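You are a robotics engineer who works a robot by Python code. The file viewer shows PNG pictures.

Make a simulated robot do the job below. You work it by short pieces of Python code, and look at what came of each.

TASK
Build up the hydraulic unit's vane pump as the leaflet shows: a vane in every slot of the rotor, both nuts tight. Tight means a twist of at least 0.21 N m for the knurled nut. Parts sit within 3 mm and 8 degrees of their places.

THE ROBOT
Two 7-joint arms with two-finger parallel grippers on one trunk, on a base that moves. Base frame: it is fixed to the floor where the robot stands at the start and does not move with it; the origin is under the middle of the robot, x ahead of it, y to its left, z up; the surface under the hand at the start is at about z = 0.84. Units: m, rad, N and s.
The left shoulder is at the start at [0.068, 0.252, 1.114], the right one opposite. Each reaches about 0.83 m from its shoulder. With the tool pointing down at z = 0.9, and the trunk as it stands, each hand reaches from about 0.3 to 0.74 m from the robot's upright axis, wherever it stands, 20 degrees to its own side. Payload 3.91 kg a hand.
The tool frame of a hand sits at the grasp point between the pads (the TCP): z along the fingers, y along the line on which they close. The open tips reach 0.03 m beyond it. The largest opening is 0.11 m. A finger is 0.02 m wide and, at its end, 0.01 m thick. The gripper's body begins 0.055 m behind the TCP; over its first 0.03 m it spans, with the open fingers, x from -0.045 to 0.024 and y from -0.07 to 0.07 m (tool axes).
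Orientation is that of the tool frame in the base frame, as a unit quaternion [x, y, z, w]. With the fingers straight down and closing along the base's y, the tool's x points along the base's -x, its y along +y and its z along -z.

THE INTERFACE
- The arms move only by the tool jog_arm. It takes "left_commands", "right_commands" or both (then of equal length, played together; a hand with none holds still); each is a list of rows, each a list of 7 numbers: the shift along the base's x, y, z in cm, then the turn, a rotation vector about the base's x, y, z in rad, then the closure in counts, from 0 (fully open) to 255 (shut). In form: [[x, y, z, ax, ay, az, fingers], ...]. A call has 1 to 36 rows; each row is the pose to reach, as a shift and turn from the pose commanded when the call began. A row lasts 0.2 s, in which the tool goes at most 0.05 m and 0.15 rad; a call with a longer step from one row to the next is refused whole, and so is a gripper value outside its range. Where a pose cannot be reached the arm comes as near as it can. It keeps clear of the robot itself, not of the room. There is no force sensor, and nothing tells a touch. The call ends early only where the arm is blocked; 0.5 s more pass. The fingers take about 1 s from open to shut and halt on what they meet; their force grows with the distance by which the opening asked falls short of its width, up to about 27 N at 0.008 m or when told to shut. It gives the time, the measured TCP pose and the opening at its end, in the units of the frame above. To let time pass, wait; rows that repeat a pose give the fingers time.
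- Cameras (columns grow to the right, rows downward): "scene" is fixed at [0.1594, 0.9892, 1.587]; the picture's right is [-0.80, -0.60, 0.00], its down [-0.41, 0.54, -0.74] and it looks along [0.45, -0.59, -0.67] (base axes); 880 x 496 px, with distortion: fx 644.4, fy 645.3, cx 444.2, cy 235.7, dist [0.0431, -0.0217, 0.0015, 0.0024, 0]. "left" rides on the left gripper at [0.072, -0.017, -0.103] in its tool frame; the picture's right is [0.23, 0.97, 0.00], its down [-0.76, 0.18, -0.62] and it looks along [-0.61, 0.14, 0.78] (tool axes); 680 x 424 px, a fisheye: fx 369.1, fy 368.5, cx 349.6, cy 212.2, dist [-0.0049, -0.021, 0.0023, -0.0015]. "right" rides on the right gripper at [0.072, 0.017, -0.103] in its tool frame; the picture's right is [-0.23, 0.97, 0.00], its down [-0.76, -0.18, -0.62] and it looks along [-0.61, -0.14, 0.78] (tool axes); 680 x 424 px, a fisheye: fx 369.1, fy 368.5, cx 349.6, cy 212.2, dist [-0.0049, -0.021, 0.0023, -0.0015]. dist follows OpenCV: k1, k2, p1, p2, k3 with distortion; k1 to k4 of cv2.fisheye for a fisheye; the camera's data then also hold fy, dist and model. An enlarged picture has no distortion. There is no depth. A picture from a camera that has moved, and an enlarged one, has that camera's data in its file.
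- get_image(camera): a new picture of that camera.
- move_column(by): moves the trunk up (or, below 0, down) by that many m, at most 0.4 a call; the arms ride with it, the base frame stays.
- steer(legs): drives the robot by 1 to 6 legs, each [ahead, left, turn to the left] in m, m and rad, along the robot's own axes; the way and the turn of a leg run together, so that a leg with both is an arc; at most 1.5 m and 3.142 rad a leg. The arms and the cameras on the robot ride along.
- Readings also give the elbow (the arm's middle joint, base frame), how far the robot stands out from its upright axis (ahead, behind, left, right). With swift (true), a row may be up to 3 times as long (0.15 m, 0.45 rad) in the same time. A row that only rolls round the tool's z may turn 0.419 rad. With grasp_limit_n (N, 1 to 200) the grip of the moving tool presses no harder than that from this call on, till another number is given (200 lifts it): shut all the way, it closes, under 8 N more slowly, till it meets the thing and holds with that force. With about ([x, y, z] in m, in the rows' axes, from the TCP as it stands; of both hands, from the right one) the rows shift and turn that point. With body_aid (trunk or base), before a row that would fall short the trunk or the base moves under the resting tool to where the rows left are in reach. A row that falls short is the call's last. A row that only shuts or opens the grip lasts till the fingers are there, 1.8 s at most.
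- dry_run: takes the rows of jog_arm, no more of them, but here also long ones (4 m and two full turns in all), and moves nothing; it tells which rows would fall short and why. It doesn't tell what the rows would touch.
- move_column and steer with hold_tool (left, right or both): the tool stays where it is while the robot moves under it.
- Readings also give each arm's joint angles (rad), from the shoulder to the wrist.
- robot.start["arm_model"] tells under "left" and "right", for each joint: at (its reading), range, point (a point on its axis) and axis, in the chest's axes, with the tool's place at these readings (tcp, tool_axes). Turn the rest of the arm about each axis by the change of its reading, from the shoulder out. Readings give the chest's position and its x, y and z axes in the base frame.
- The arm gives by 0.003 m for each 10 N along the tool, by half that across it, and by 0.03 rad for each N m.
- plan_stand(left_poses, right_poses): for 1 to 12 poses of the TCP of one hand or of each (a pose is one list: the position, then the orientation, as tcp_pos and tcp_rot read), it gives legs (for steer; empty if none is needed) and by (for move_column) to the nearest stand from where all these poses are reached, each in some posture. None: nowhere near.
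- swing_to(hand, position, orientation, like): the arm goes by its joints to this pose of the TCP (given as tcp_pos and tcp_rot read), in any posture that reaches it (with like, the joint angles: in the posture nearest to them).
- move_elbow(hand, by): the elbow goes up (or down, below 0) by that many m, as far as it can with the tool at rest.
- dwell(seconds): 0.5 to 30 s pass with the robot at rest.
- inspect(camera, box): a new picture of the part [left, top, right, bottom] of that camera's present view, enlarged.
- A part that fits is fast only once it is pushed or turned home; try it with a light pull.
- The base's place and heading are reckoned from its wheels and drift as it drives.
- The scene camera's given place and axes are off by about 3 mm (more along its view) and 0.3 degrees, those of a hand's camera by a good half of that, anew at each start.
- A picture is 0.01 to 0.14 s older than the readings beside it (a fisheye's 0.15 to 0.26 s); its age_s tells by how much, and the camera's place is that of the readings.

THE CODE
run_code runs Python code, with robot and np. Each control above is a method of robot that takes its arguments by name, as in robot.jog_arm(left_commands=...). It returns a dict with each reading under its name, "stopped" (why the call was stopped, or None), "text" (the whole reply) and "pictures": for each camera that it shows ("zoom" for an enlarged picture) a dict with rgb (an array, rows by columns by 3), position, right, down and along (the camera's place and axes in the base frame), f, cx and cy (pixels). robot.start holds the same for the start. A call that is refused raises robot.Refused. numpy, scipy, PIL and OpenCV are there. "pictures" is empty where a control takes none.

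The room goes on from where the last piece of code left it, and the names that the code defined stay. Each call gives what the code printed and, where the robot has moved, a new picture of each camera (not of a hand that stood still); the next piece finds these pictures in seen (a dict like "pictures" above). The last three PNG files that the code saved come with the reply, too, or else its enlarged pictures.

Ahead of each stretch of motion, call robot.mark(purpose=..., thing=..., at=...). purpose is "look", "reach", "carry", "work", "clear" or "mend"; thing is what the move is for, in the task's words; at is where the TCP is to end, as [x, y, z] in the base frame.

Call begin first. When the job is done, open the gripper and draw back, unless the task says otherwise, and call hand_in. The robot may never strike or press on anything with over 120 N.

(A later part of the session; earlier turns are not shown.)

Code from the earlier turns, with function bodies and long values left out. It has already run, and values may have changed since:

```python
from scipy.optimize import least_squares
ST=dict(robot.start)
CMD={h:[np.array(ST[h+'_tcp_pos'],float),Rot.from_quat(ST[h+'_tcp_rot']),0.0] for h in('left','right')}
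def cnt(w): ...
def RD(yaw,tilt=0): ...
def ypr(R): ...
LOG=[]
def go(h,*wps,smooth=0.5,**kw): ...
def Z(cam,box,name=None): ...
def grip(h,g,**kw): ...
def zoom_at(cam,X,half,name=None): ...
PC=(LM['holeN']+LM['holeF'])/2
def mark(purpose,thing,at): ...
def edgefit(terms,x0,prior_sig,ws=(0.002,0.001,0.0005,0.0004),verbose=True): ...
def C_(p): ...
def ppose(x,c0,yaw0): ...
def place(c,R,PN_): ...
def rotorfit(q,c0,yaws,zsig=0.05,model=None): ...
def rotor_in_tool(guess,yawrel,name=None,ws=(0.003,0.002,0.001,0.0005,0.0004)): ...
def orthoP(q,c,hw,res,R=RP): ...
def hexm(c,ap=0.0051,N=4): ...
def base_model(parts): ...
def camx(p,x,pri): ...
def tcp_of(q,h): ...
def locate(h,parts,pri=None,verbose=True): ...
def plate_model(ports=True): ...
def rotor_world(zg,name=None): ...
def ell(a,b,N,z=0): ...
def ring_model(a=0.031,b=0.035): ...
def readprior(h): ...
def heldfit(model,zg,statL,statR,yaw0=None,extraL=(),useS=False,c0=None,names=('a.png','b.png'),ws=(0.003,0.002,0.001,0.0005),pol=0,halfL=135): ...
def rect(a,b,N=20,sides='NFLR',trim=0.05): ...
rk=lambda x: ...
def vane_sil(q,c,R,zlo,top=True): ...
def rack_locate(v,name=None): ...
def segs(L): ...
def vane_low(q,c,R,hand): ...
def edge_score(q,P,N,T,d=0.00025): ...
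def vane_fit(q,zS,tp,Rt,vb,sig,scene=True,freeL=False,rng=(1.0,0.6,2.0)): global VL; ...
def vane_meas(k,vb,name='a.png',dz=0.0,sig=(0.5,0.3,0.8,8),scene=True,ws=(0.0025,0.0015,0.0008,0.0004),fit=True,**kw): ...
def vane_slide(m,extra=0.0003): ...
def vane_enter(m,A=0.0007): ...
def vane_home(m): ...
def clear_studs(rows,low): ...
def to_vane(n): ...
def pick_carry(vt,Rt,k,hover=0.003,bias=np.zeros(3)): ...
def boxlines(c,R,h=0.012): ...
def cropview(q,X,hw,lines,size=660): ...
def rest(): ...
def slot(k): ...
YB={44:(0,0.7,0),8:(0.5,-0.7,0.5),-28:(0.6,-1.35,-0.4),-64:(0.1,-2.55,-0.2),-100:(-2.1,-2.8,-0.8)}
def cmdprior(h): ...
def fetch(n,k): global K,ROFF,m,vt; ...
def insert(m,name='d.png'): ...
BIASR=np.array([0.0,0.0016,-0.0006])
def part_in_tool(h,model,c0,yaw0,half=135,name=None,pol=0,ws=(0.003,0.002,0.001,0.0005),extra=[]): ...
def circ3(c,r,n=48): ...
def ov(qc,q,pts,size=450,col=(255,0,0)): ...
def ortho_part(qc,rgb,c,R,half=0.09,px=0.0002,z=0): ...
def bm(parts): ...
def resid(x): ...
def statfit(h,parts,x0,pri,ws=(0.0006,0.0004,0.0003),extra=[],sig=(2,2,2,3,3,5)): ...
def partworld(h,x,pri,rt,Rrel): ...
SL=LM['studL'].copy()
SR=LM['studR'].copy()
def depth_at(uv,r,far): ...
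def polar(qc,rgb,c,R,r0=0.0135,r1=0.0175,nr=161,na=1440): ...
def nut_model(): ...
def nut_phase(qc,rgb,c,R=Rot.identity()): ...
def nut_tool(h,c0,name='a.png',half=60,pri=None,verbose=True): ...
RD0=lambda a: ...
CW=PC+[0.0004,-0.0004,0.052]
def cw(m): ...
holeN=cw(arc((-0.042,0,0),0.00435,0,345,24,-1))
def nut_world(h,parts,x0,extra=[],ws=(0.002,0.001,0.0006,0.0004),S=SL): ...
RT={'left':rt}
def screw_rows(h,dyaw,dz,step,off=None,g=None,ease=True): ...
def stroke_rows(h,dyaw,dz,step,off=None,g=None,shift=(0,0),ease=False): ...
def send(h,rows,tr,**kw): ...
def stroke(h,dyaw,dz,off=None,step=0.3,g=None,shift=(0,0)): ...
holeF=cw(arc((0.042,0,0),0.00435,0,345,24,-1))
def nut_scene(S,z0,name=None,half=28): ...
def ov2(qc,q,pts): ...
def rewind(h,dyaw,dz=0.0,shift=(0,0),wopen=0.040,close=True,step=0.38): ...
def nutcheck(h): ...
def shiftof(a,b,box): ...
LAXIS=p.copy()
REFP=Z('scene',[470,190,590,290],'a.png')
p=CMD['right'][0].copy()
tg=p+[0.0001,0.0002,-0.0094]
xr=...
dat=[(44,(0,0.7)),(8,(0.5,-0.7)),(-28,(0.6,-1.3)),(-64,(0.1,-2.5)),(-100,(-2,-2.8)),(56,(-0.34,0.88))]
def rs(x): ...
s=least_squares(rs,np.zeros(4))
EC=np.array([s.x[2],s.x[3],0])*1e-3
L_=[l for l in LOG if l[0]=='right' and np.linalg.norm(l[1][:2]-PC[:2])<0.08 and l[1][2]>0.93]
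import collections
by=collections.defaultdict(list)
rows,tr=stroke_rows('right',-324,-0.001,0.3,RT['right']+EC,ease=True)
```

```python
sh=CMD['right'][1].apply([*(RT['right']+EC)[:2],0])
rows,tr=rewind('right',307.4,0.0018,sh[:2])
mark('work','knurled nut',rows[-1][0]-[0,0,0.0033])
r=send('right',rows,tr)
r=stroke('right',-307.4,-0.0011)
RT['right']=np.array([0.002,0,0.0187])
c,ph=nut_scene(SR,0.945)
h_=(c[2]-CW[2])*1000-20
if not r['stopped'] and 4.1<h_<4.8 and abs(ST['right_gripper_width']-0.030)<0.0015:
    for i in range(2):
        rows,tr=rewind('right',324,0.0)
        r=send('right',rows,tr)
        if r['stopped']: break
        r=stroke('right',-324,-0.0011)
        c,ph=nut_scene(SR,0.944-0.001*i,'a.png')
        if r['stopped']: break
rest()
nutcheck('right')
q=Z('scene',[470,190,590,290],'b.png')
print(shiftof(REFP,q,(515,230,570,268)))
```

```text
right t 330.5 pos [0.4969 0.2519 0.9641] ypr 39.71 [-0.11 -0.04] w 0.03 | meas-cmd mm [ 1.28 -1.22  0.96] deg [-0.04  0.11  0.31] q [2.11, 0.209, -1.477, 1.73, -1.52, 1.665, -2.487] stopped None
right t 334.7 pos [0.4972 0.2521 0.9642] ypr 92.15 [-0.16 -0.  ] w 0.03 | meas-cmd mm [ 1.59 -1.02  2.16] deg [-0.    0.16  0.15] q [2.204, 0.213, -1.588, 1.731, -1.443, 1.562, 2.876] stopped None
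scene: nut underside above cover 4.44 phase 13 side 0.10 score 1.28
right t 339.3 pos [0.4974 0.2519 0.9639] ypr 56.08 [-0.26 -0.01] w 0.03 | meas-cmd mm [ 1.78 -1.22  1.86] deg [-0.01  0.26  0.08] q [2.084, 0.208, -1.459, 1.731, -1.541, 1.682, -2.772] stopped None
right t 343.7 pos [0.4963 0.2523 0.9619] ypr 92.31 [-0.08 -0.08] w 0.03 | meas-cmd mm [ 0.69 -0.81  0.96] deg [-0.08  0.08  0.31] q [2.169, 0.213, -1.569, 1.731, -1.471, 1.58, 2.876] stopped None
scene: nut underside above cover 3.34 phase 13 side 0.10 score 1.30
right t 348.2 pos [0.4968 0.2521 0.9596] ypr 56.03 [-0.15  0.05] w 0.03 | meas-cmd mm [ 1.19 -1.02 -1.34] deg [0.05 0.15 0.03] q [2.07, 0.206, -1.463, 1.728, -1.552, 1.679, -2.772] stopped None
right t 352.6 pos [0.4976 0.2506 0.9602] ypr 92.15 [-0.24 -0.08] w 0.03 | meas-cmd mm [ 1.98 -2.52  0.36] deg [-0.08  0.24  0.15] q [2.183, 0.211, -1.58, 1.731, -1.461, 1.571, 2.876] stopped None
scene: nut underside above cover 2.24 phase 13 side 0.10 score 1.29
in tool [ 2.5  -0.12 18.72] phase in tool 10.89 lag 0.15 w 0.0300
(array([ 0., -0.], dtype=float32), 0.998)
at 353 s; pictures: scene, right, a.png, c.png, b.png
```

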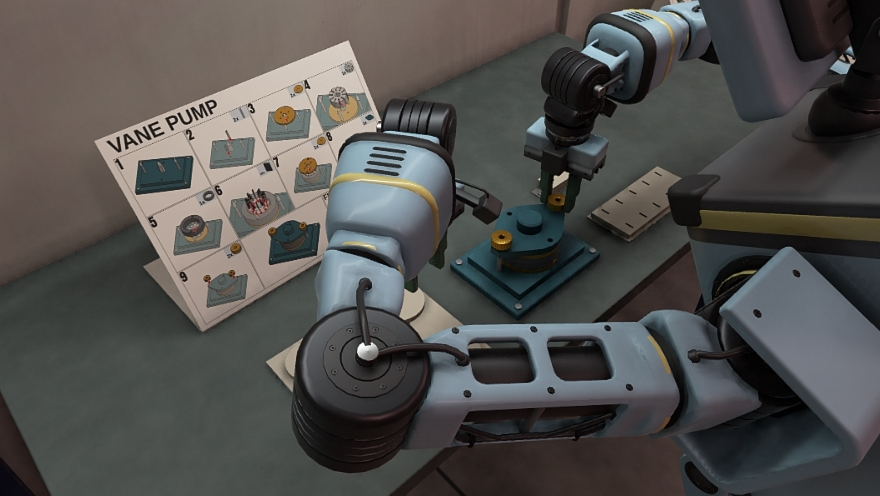

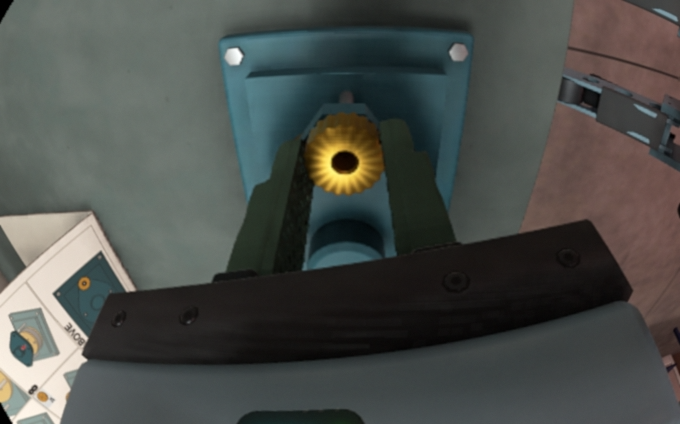

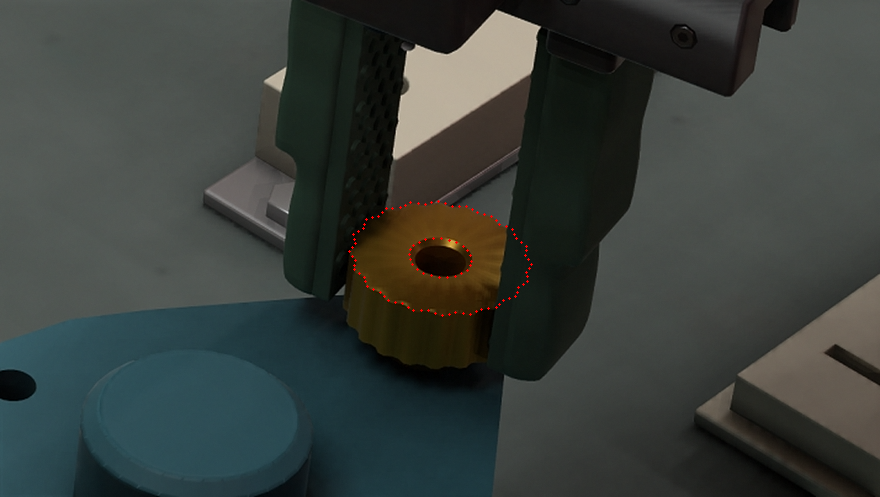

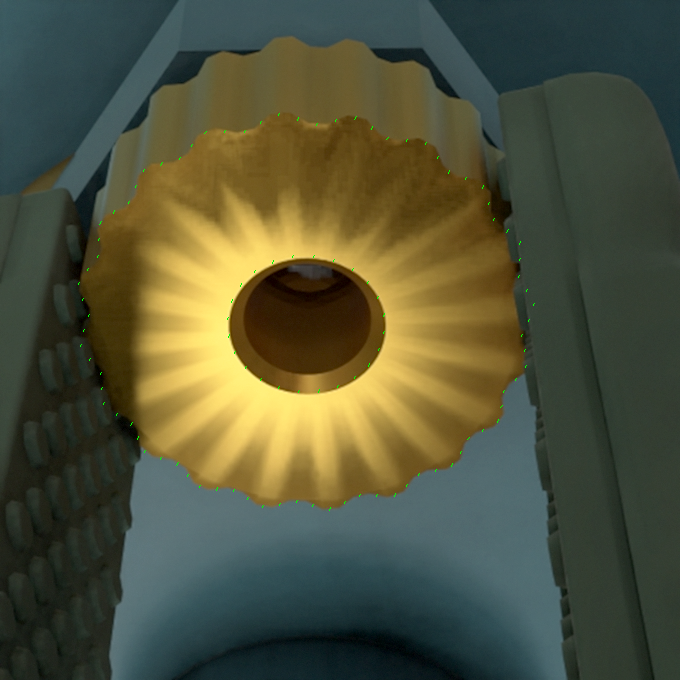

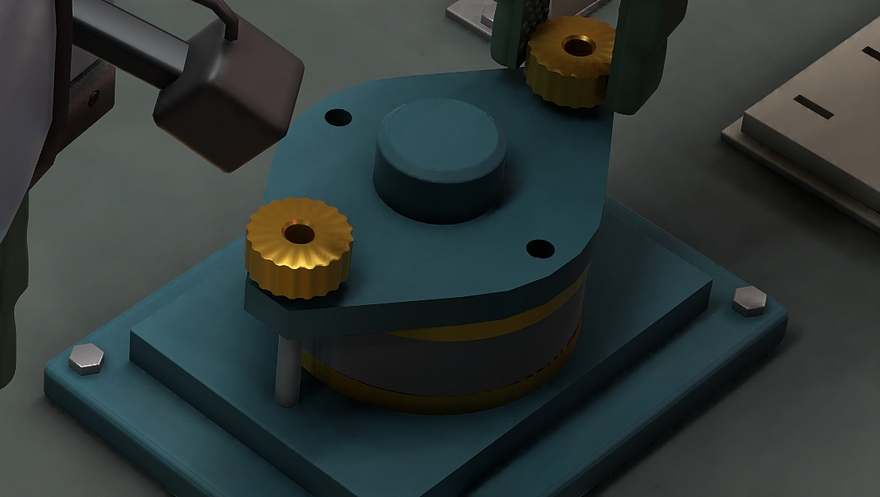

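```python
rows,tr=rewind('right',324,0.0)
mark('work','knurled nut',rows[-1][0]-[0,0,0.0006])
r=send('right',rows,tr)
r=stroke('right',-153,-0.0004,step=0.25)
rest()
nutcheck('right')
q=Z('scene',[470,190,590,290],'b.png')
print(shiftof(REFP,q,(515,230,570,268)),shiftof(REFP,q,(235,290,300,340)))
c,ph=nut_scene(SR,0.943,'a.png')
```

```text
right t 357.7 pos [0.4977 0.2501 0.9601] ypr 56.18 [-0.15  0.05] w 0.03 | meas-cmd mm [ 2.08 -3.02  0.26] deg [0.05 0.15 0.18] q [2.068, 0.209, -1.464, 1.733, -1.553, 1.676, -2.773] stopped None
right t 360.9 pos [0.4967 0.2519 0.9596] ypr -97.09 [ 0.08 -0.09] w 0.03 | meas-cmd mm [ 1.08 -1.22  0.16] deg [-0.09 -0.08 -0.09] q [2.103, 0.213, -1.499, 1.737, -1.529, 1.642, -0.098] stopped None
in tool [ 2.16 -0.06 18.24] phase in tool 10.86 lag -0.01 w 0.0300
(array([ 0.02, -0.  ], dtype=float32), 0.999) (array([0.02, 0.  ], dtype=float32), 0.999)
scene: nut underside above cover 1.74 phase 4 side 0.10 score 1.25
at 361 s; pictures: scene, right, c.png, b.png, a.png
```

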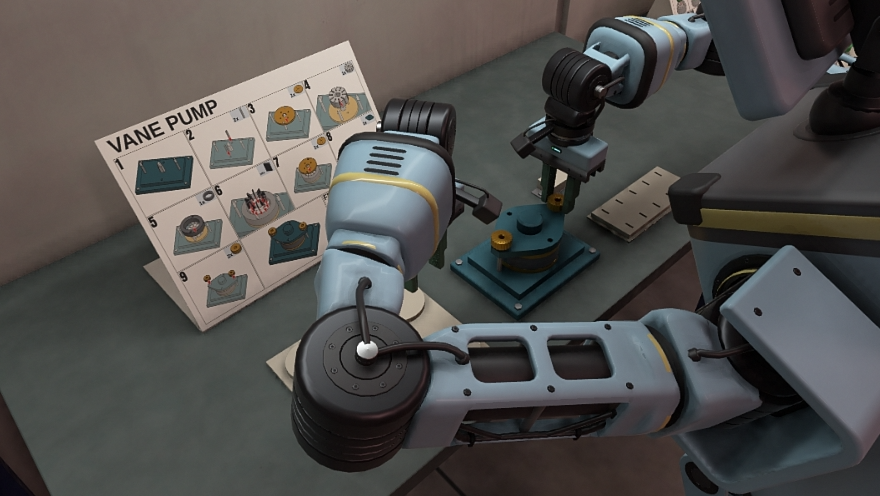

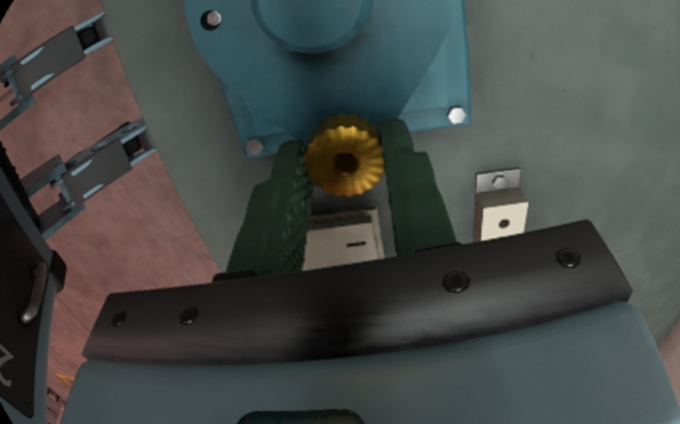

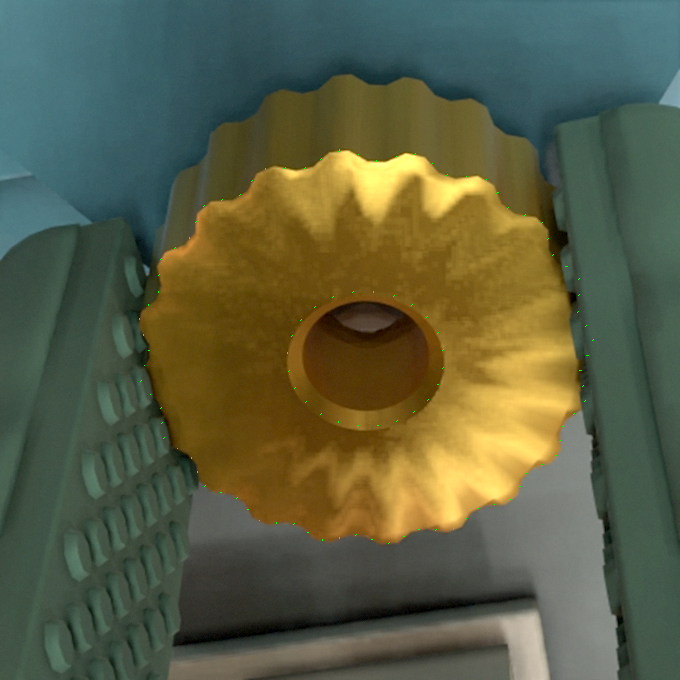

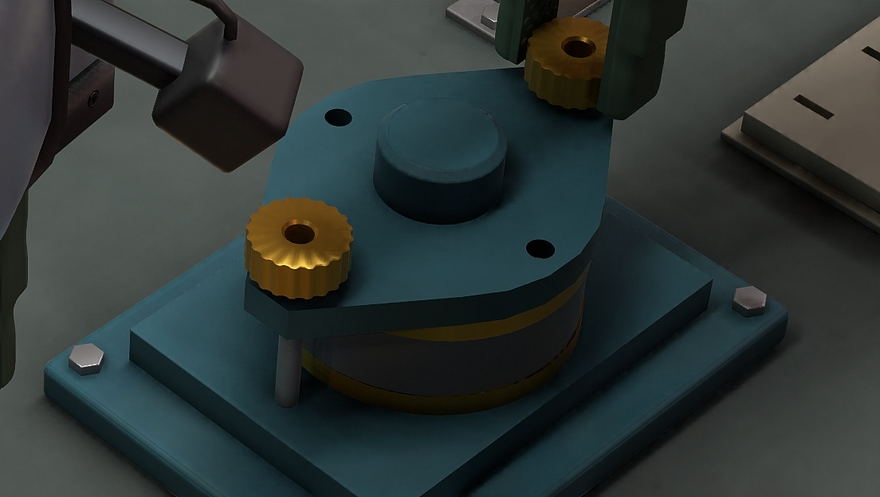

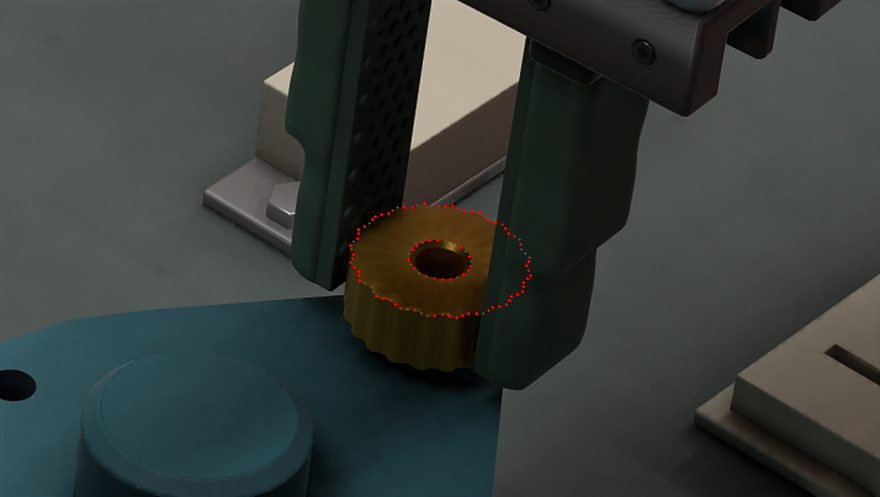

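```python
def coverchk():
    q=Z('scene',[470,190,590,290],'b.png')
    print('cover shift px',shiftof(REFP,q,(515,230,570,268)),shiftof(REFP,q,(235,290,300,340)),shiftof(REFP,q,(315,100,365,135)))
r=stroke('right',-45,-0.0001,step=0.15)
rest()
nutcheck('right'); coverchk()
c,ph=nut_scene(SR,0.943)
```

```text
right t 363.5 pos [0.4968 0.252  0.9596] ypr -141.13 [ 0.04 -0.11] w 0.03 | meas-cmd mm [ 1.19 -1.12  0.26] deg [-0.11 -0.04  0.87] q [2.128, 0.213, -1.52, 1.735, -1.51, 1.625, 0.672] stopped None
in tool [ 2.   -0.09 18.46] phase in tool 11.56 lag 0.73 w 0.0300
cover shift px (array([ 0.08, -0.07], dtype=float32), 0.995) (array([ 0.03, -0.09], dtype=float32), 0.995) (array([ 0.07, -0.02], dtype=float32), 0.998)
scene: nut underside above cover 1.54 phase 15 side -0.10 score 0.71
at 364 s; pictures: scene, right, c.png, b.png
```

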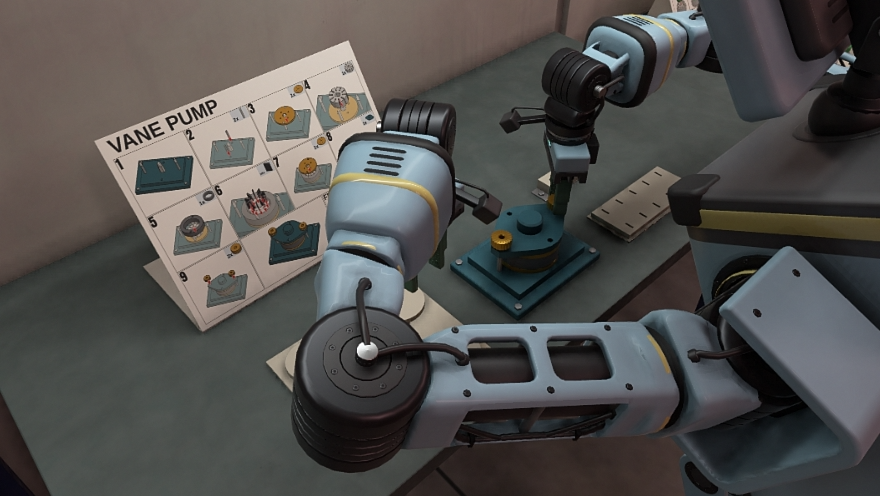

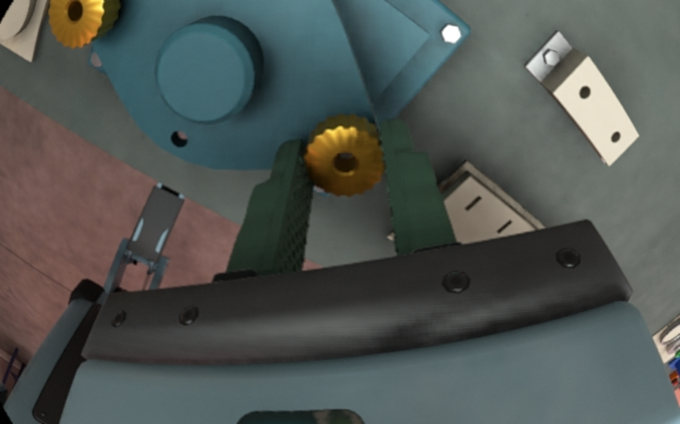

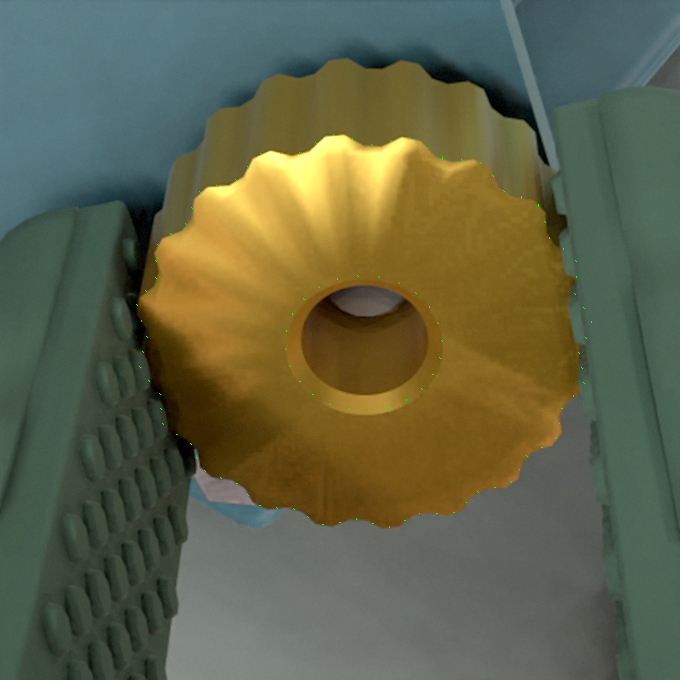

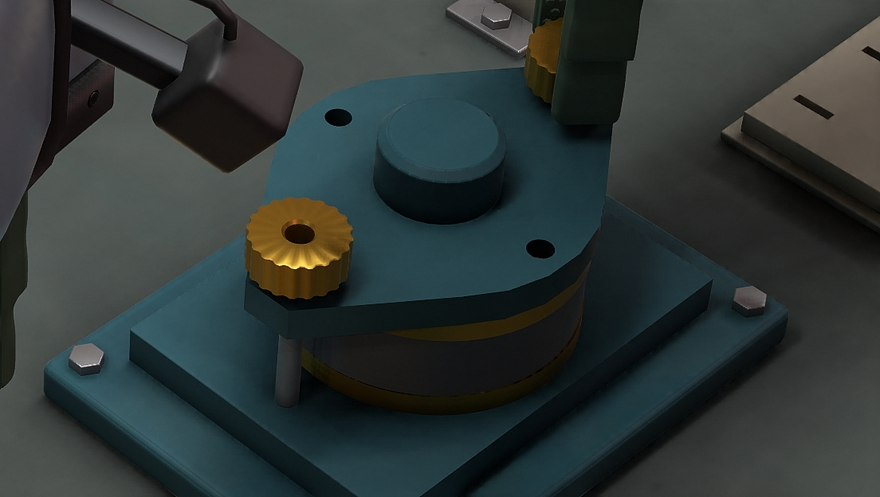

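```python
r=stroke('right',-13,0.0,step=0.08)
rest()
nutcheck('right'); coverchk()
```

```text
right t 365.1 pos [0.4971 0.2521 0.96  ] ypr -154.26 [-0.14  0.09] w 0.03 | meas-cmd mm [ 1.49 -1.02  0.66] deg [0.09 0.14 0.74] q [2.128, 0.213, -1.52, 1.733, -1.504, 1.623, 0.895] stopped None
in tool [ 1.73 -0.11 18.93] phase in tool 15.63 lag 0.62 w 0.0299
cover shift px (array([ 0.06, -0.11], dtype=float32), 0.993) (array([ 0.05, -0.15], dtype=float32), 0.995) (array([ 0.09, -0.04], dtype=float32), 0.998)
at 366 s; pictures: scene, right, c.png, b.png
```

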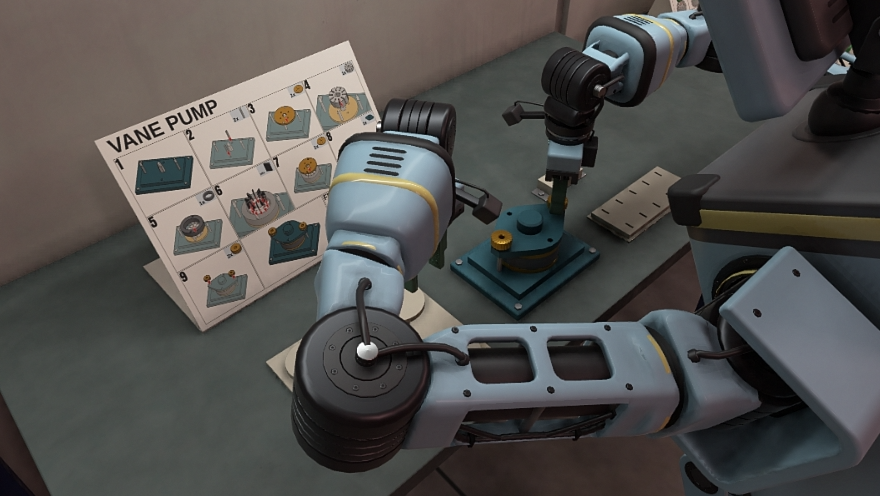

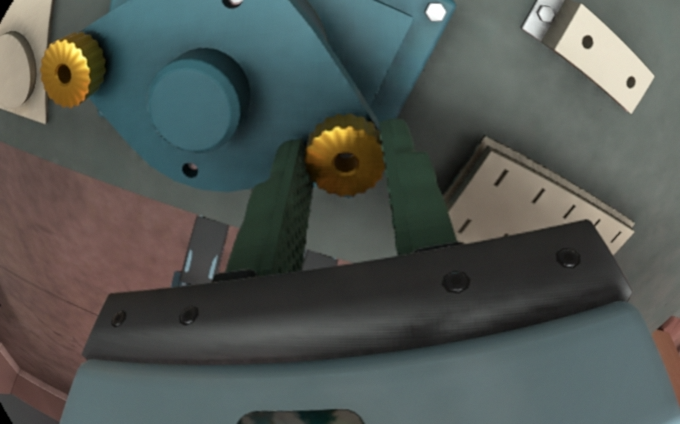

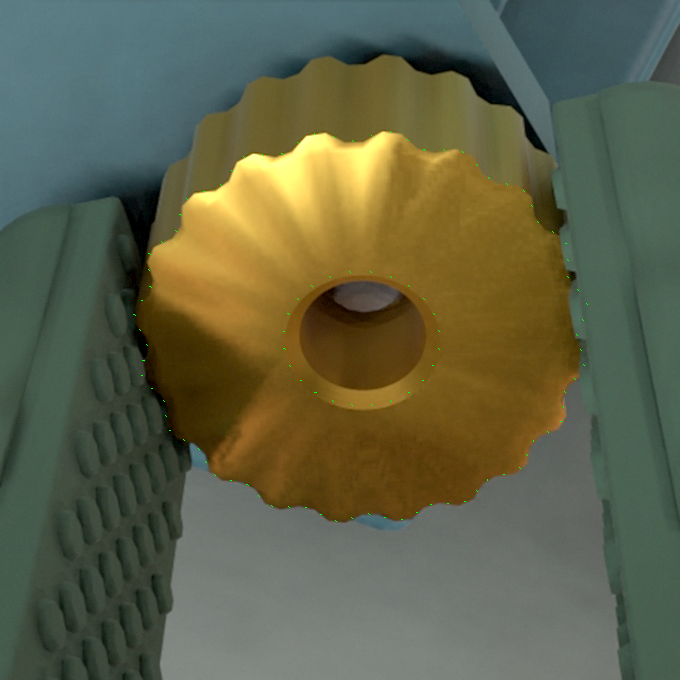

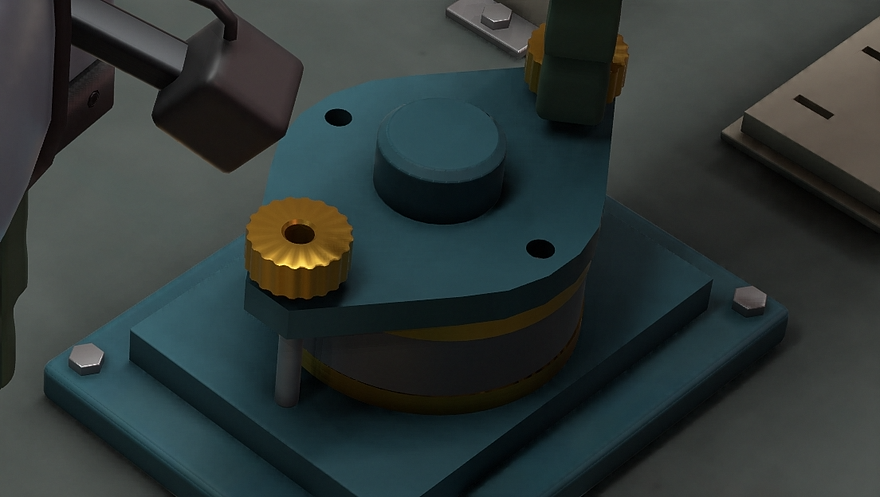

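```python
r=stroke('right',-14,0.0,step=0.08)
rest()
nutcheck('right'); coverchk()
```

```text
right t 367.2 pos [0.4964 0.2513 0.962 ] ypr -168.69 [ 0.25 -0.21] w 0.0313 | meas-cmd mm [ 0.78 -1.81  2.66] deg [-0.21 -0.25  0.31] q [2.135, 0.213, -1.524, 1.733, -1.506, 1.623, 1.152] stopped None
in tool [ 1.39 -0.04 20.02] phase in tool 11.94 lag 0.20 w 0.0313
cover shift px (array([ 0.09, -0.08], dtype=float32), 0.994) (array([ 0.07, -0.13], dtype=float32), 0.996) (array([ 0.07, -0.02], dtype=float32), 0.998)
at 368 s; pictures: scene, right, c.png, b.png
```

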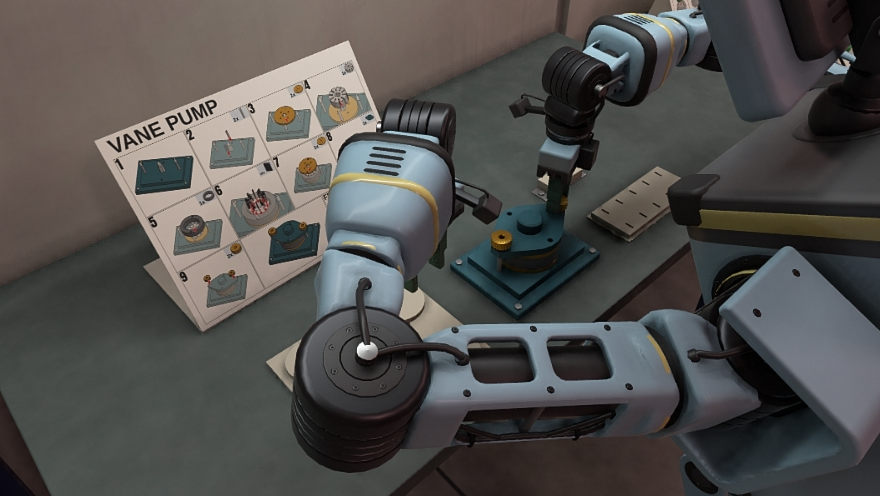

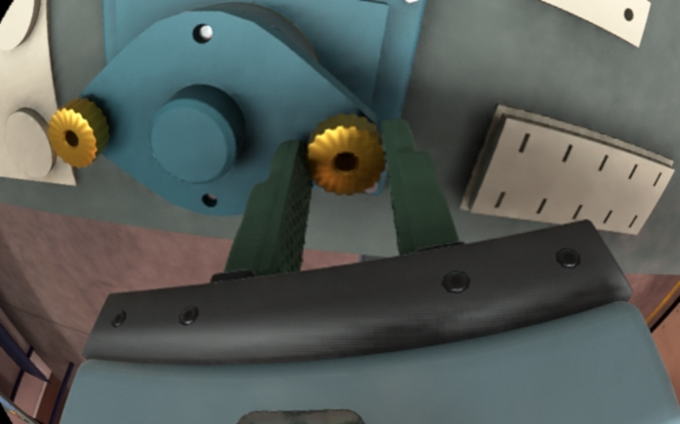

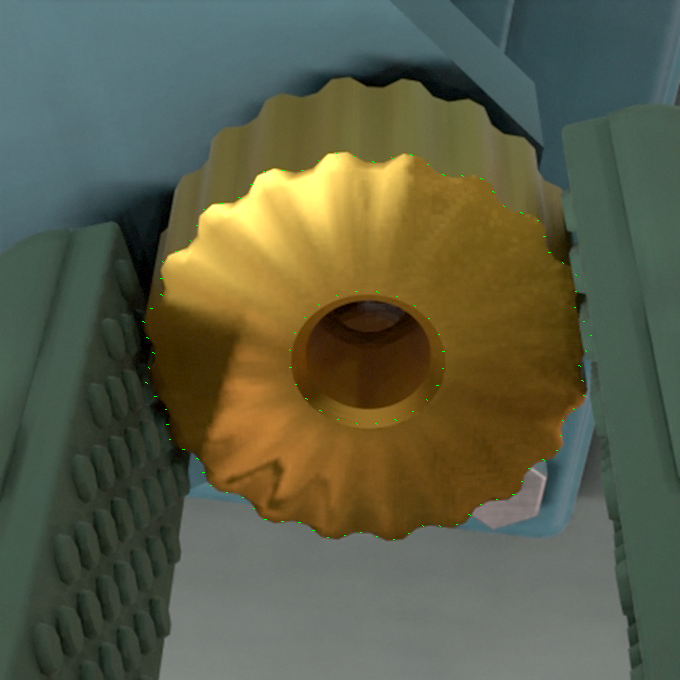

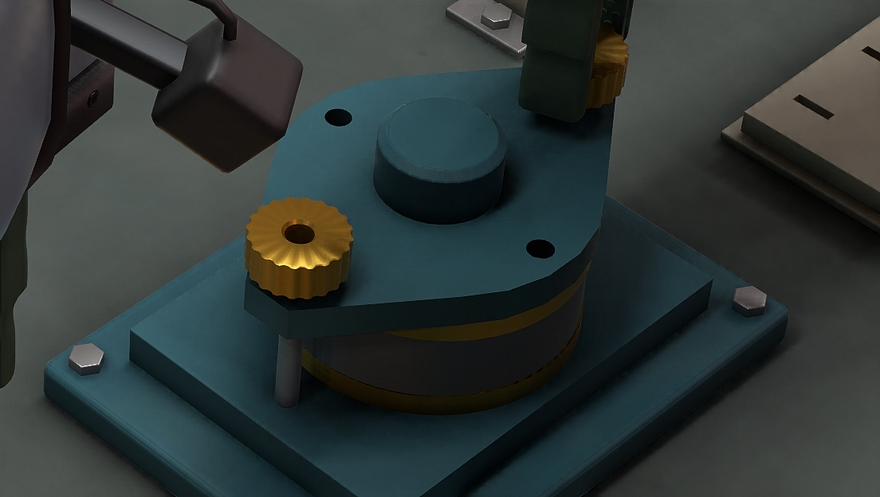

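```python
p,R0,_=CMD['right']; p=p.copy()
RAXIS=p.copy(); RYAW=ypr(R0)[0]
park=np.array([0.45,0.06,1.02])
mark('clear','knurled nut',park)
grip('right',cnt(0.046))
go('right',dict(p=p+[0,0,0.030],v=0.1),dict(p=p+[-0.012,-0.05,0.048],v=0.2),dict(p=park,v=0.2))
q=Z('scene',[470,190,590,290],'b.png')
c2_,ph2=nut_scene(SR,0.943); c1_,ph1=nut_scene(SL,0.943)
mark('reach','knurled nut',LAXIS)
go('left',dict(p=LAXIS+[0.003,0.03,0.042],R=RD(-2),v=0.2),dict(p=LAXIS+[0,0,0.028],v=0.1),dict(p=LAXIS,v=0.06),smooth=0.35)
grip('left',255.)
rest()
RT['left']=np.array([0,0,0.0187])
nutcheck('left')
```

```text
right t 369.1 pos [0.4976 0.2517 0.9601] ypr -168.8 [ 0.36 -0.2 ] w 0.0461 | meas-cmd mm [ 1.98 -1.42  0.76] deg [-0.2  -0.36  0.2 ] q [2.133, 0.213, -1.525, 1.737, -1.508, 1.62, 1.155] stopped None
right t 371.5 pos [0.4511 0.0583 1.0202] ypr -168.69 [ 0.24 -0.09] w 0.0461 | meas-cmd mm [ 1.14 -1.68  0.2 ] deg [-0.09 -0.24  0.31] q [2.19, 0.792, -1.4, 2.061, -1.379, 1.754, 0.92] stopped None
scene: nut underside above cover 1.54 phase 5 side 0.10 score 1.68
scene: nut underside above cover 1.74 phase 9 side 0.00 score 2.05
left t 373.8 pos [0.5187 0.3761 0.9596] ypr -2.0 [0.23 0.11] w 0.0441 | meas-cmd mm [ 0.6  -0.82 -0.38] deg [ 0.11 -0.23  0.  ] q [2.349, 0.646, -1.772, 2.016, 1.749, -1.449, 1.48] stopped None
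left t 374.6 pos [0.5187 0.3783 0.9592] ypr -2.0 [0.23 0.22] w 0.0297 | meas-cmd mm [ 0.61  1.38 -0.78] deg [ 0.22 -0.23  0.  ] q [2.349, 0.646, -1.772, 2.016, 1.749, -1.452, 1.48] stopped None
in tool [ 0.7  -0.01 18.4 ] phase in tool 10.98 lag 0.00 w 0.0297
at 375 s; pictures: scene, right, left, b.png, c.png
```

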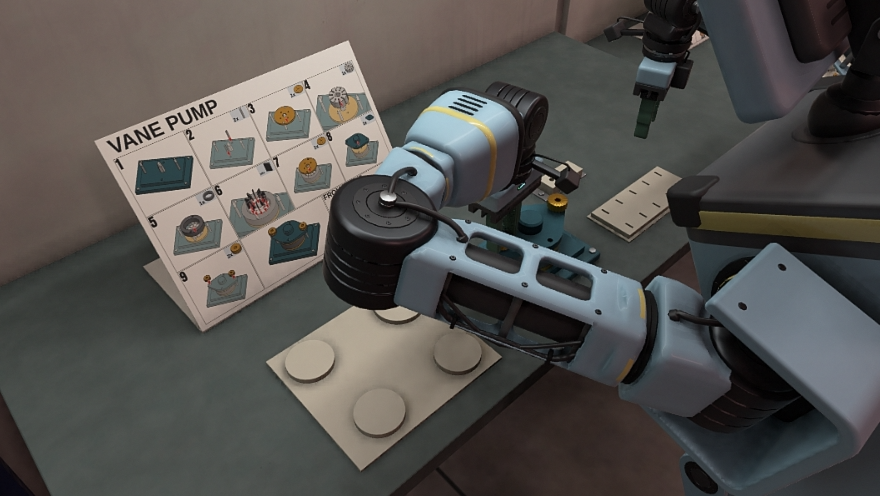

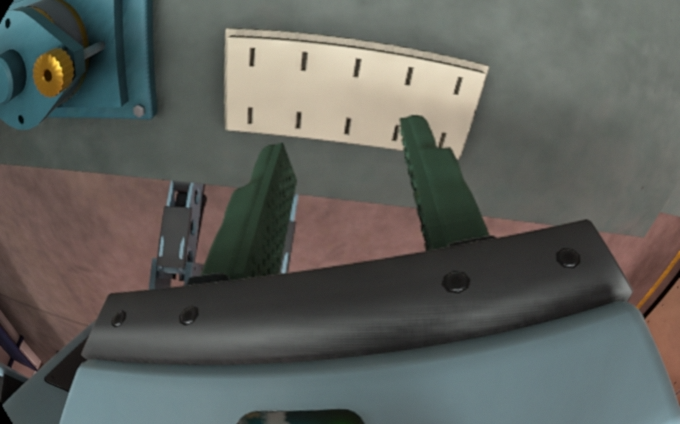

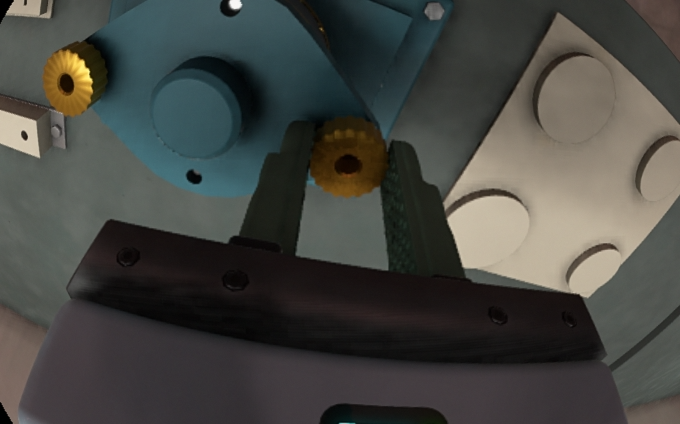

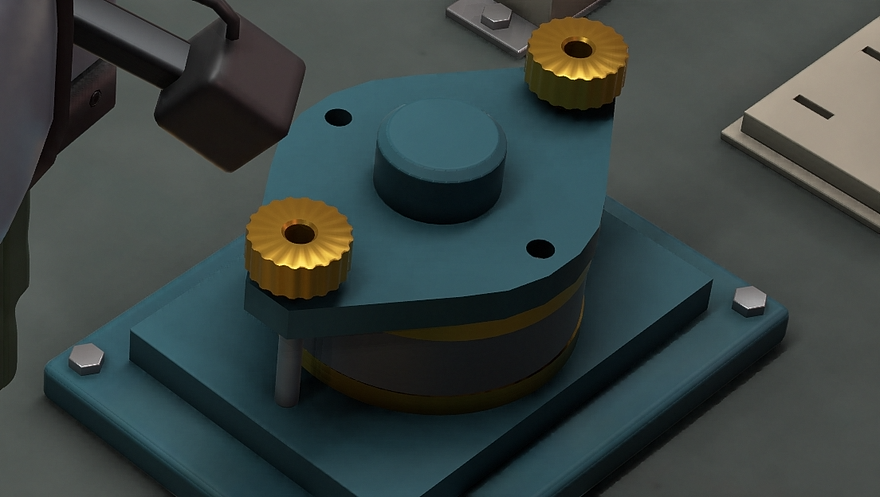

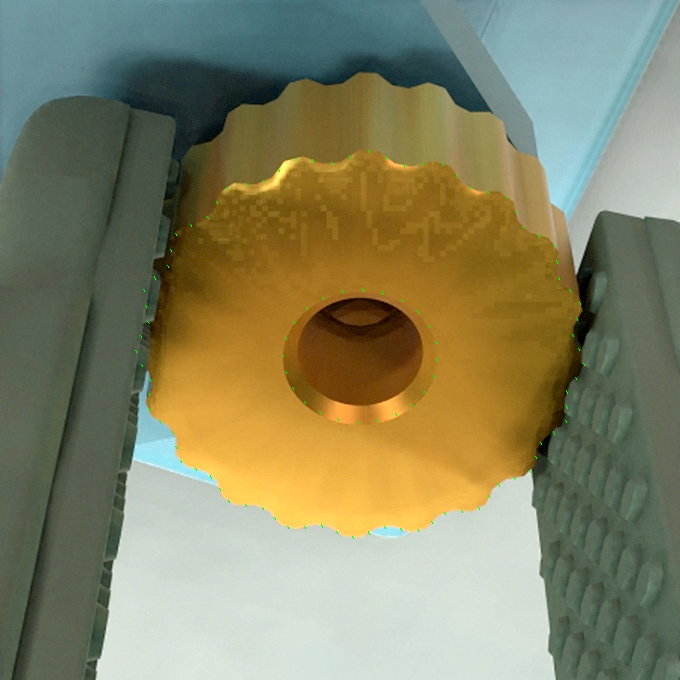

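```python
mark('work','knurled nut',CMD['left'][0])
r=stroke('left',-45,-0.0001,step=0.13)
rest()
nutcheck('left'); coverchk()
```

```text
left t 377.0 pos [0.519  0.3782 0.9591] ypr -45.97 [0.24 0.27] w 0.0297 | meas-cmd mm [ 0.91  1.28 -0.78] deg [ 0.27 -0.24  1.03] q [2.283, 0.651, -1.717, 2.012, 1.714, -1.489, 0.717] stopped None
in tool [ 1.02 -0.04 18.44] phase in tool 12.30 lag 0.92 w 0.0297
cover shift px (array([-0.05,  0.05], dtype=float32), 0.997) (array([0.35, 1.89], dtype=float32), 0.839) (array([-0.63,  0.1 ], dtype=float32), 0.737)
at 377 s; pictures: scene, left, c.png, b.png
```

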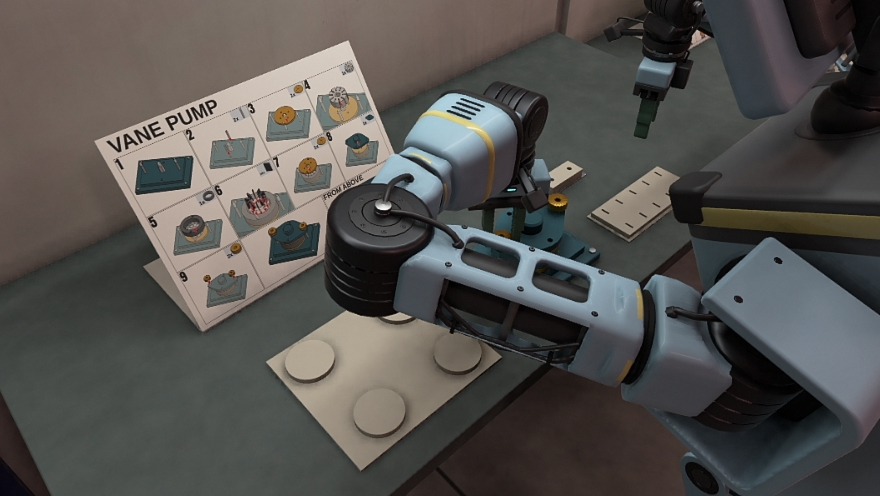

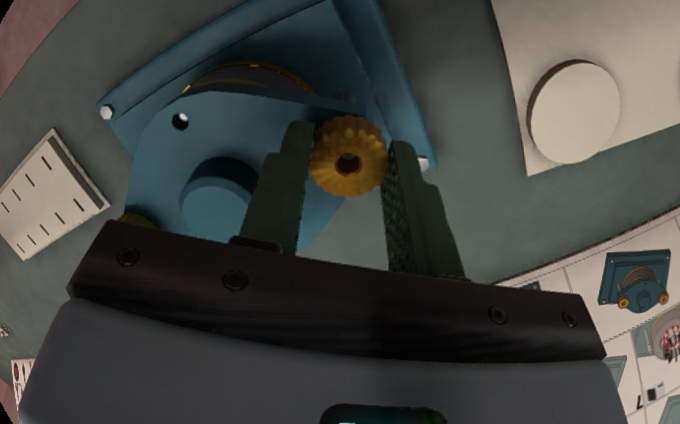

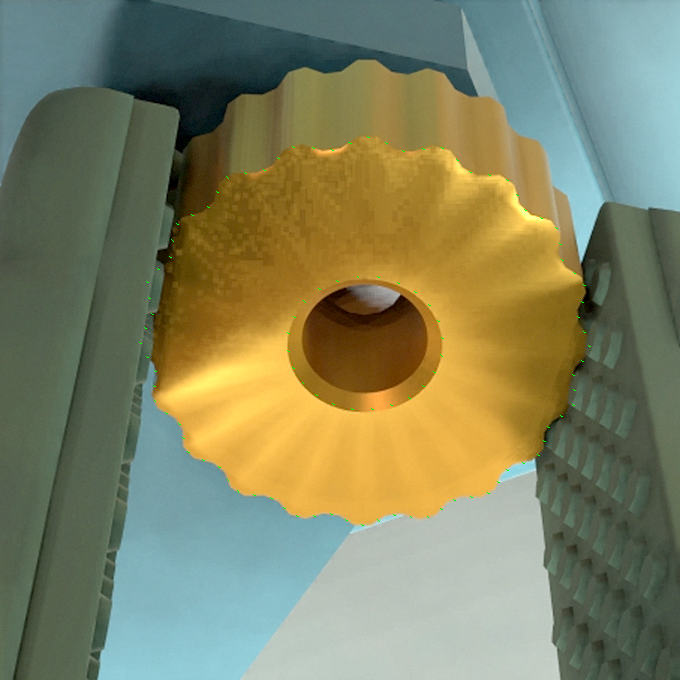

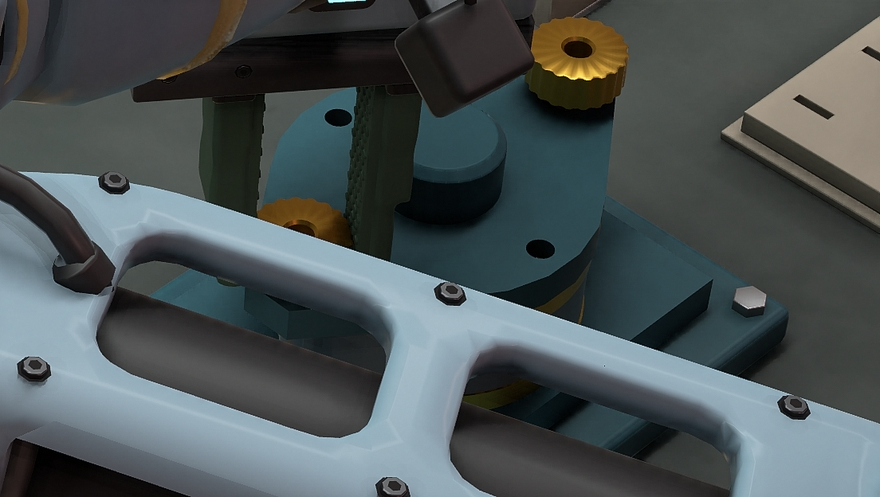

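```python
r=stroke('left',-15,0.0,step=0.08)
rest()
nutcheck('left'); coverchk()
c2_,ph2=nut_scene(SR,0.943)
```

```text
left t 378.8 pos [0.5209 0.3755 0.9596] ypr -61.77 [-0.1   0.06] w 0.0309 | meas-cmd mm [ 2.8  -1.43 -0.28] deg [0.06 0.1  0.23] q [2.302, 0.651, -1.719, 2.011, 1.73, -1.487, 0.44] stopped None
in tool [ 1.93 -0.08 18.61] phase in tool 3.06 lag 0.23 w 0.0310
cover shift px (array([-0.06,  0.08], dtype=float32), 0.998) (array([-1.85,  3.82], dtype=float32), 0.585) (array([-0.8 ,  0.37], dtype=float32), 0.564)
scene: nut underside above cover 1.54 phase 5 side 0.10 score 1.85
at 379 s; pictures: scene, left, c.png, b.png
```

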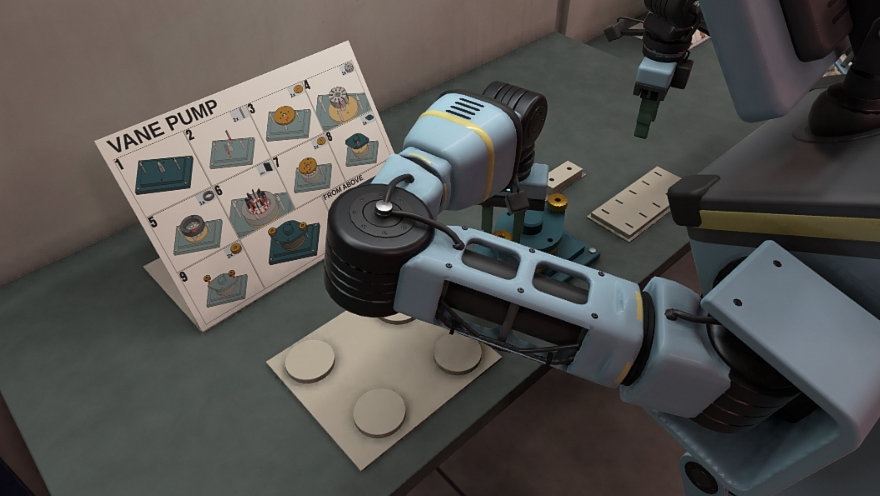

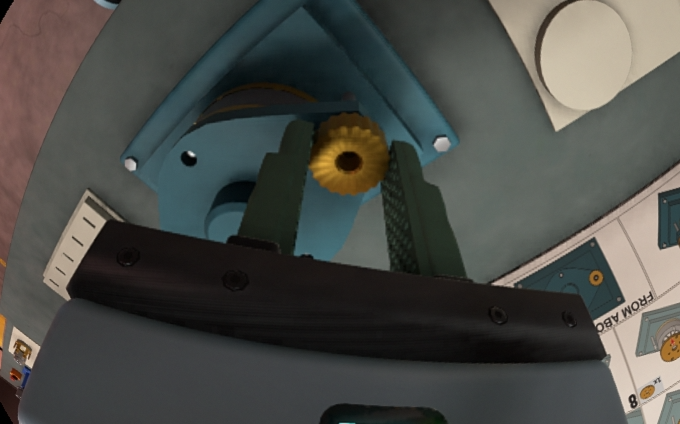

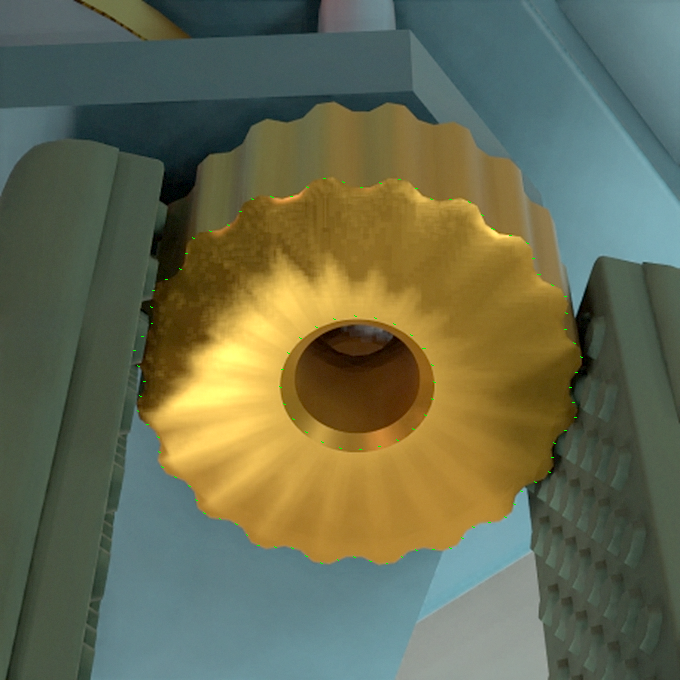

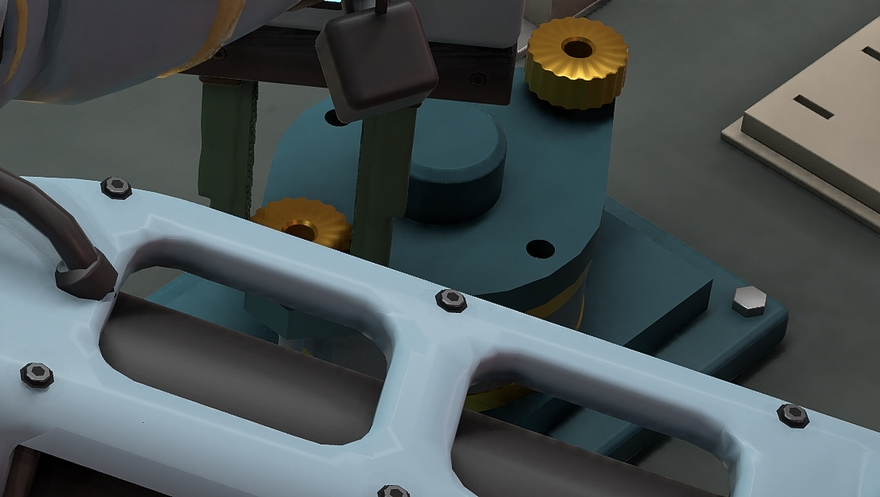

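```python
Q_after2=q
p,R0,_=CMD['left']; p=p.copy()
wait=np.array([0.52,0.58,1.03])
mark('clear','knurled nut',wait)
grip('left',cnt(0.046))
go('left',dict(p=p+[0,0,0.030],v=0.1),dict(p=p+[0.0,0.05,0.05],v=0.2),dict(p=wait,v=0.2))
rest()
qf=Z('scene',[470,190,590,290],'b.png')
for nm,box in [('hole near',(515,230,570,268)),('hole far',(315,100,365,135)),('L end',(238,285,300,345)),('R edge',(595,110,625,190)),('R far edge',(440,55,520,85)),('boss',(365,150,515,230)),('bolt',(725,280,775,320)),('nut2',(520,10,635,115))]:
    print(nm,shiftof(Q_after2,qf,box),shiftof(REFP,qf,box))
nut_scene(SR,0.943); nut_scene(SL,0.943)
```

```text
left t 379.8 pos [0.5197 0.3768 0.9605] ypr -62.13 [-0.1   0.06] w 0.0456 | meas-cmd mm [ 1.6  -0.12  0.62] deg [ 0.06  0.1  -0.13] q [2.302, 0.653, -1.716, 2.011, 1.73, -1.489, 0.431] stopped None
left t 382.2 pos [0.5207 0.5795 1.0305] ypr -62.13 [0. 0.] w 0.0456 | meas-cmd mm [ 0.69 -0.52  0.5 ] deg [ 0.    0.   -0.13] q [2.459, 1.23, -1.66, 2.107, 1.824, -1.738, -0.014] stopped None
hole near (array([-0.1 ,  0.12], dtype=float32), 0.997) (array([-0.06,  0.06], dtype=float32), 0.999)
hole far (array([-0.08,  0.17], dtype=float32), 0.997) (array([-0.02,  0.1 ], dtype=float32), 0.998)
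L end (array([0.78, 0.62], dtype=float32), 0.963) (array([0.75, 0.47], dtype=float32), 0.942)
R edge (array([ 0.08, -0.57], dtype=float32), 0.989) None
R far edge (array([ 2.1 , -2.29], dtype=float32), 0.831) (array([ 67.54, -12.99], dtype=float32), 0.693)
boss (array([-0.15,  0.3 ], dtype=float32), 0.995) (array([0.18, 0.25], dtype=float32), 0.993)
bolt (array([-0.02,  0.03], dtype=float32), 1.0) (array([-0.06,  0.02], dtype=float32), 0.998)
nut2 (array([-0.03, -0.02], dtype=float32), 1.0) None
scene: nut underside above cover 1.54 phase 5 side 0.10 score 1.66
scene: nut underside above cover 1.64 phase 14 side 0.00 score 1.98
at 383 s; pictures: scene, left, b.png
```

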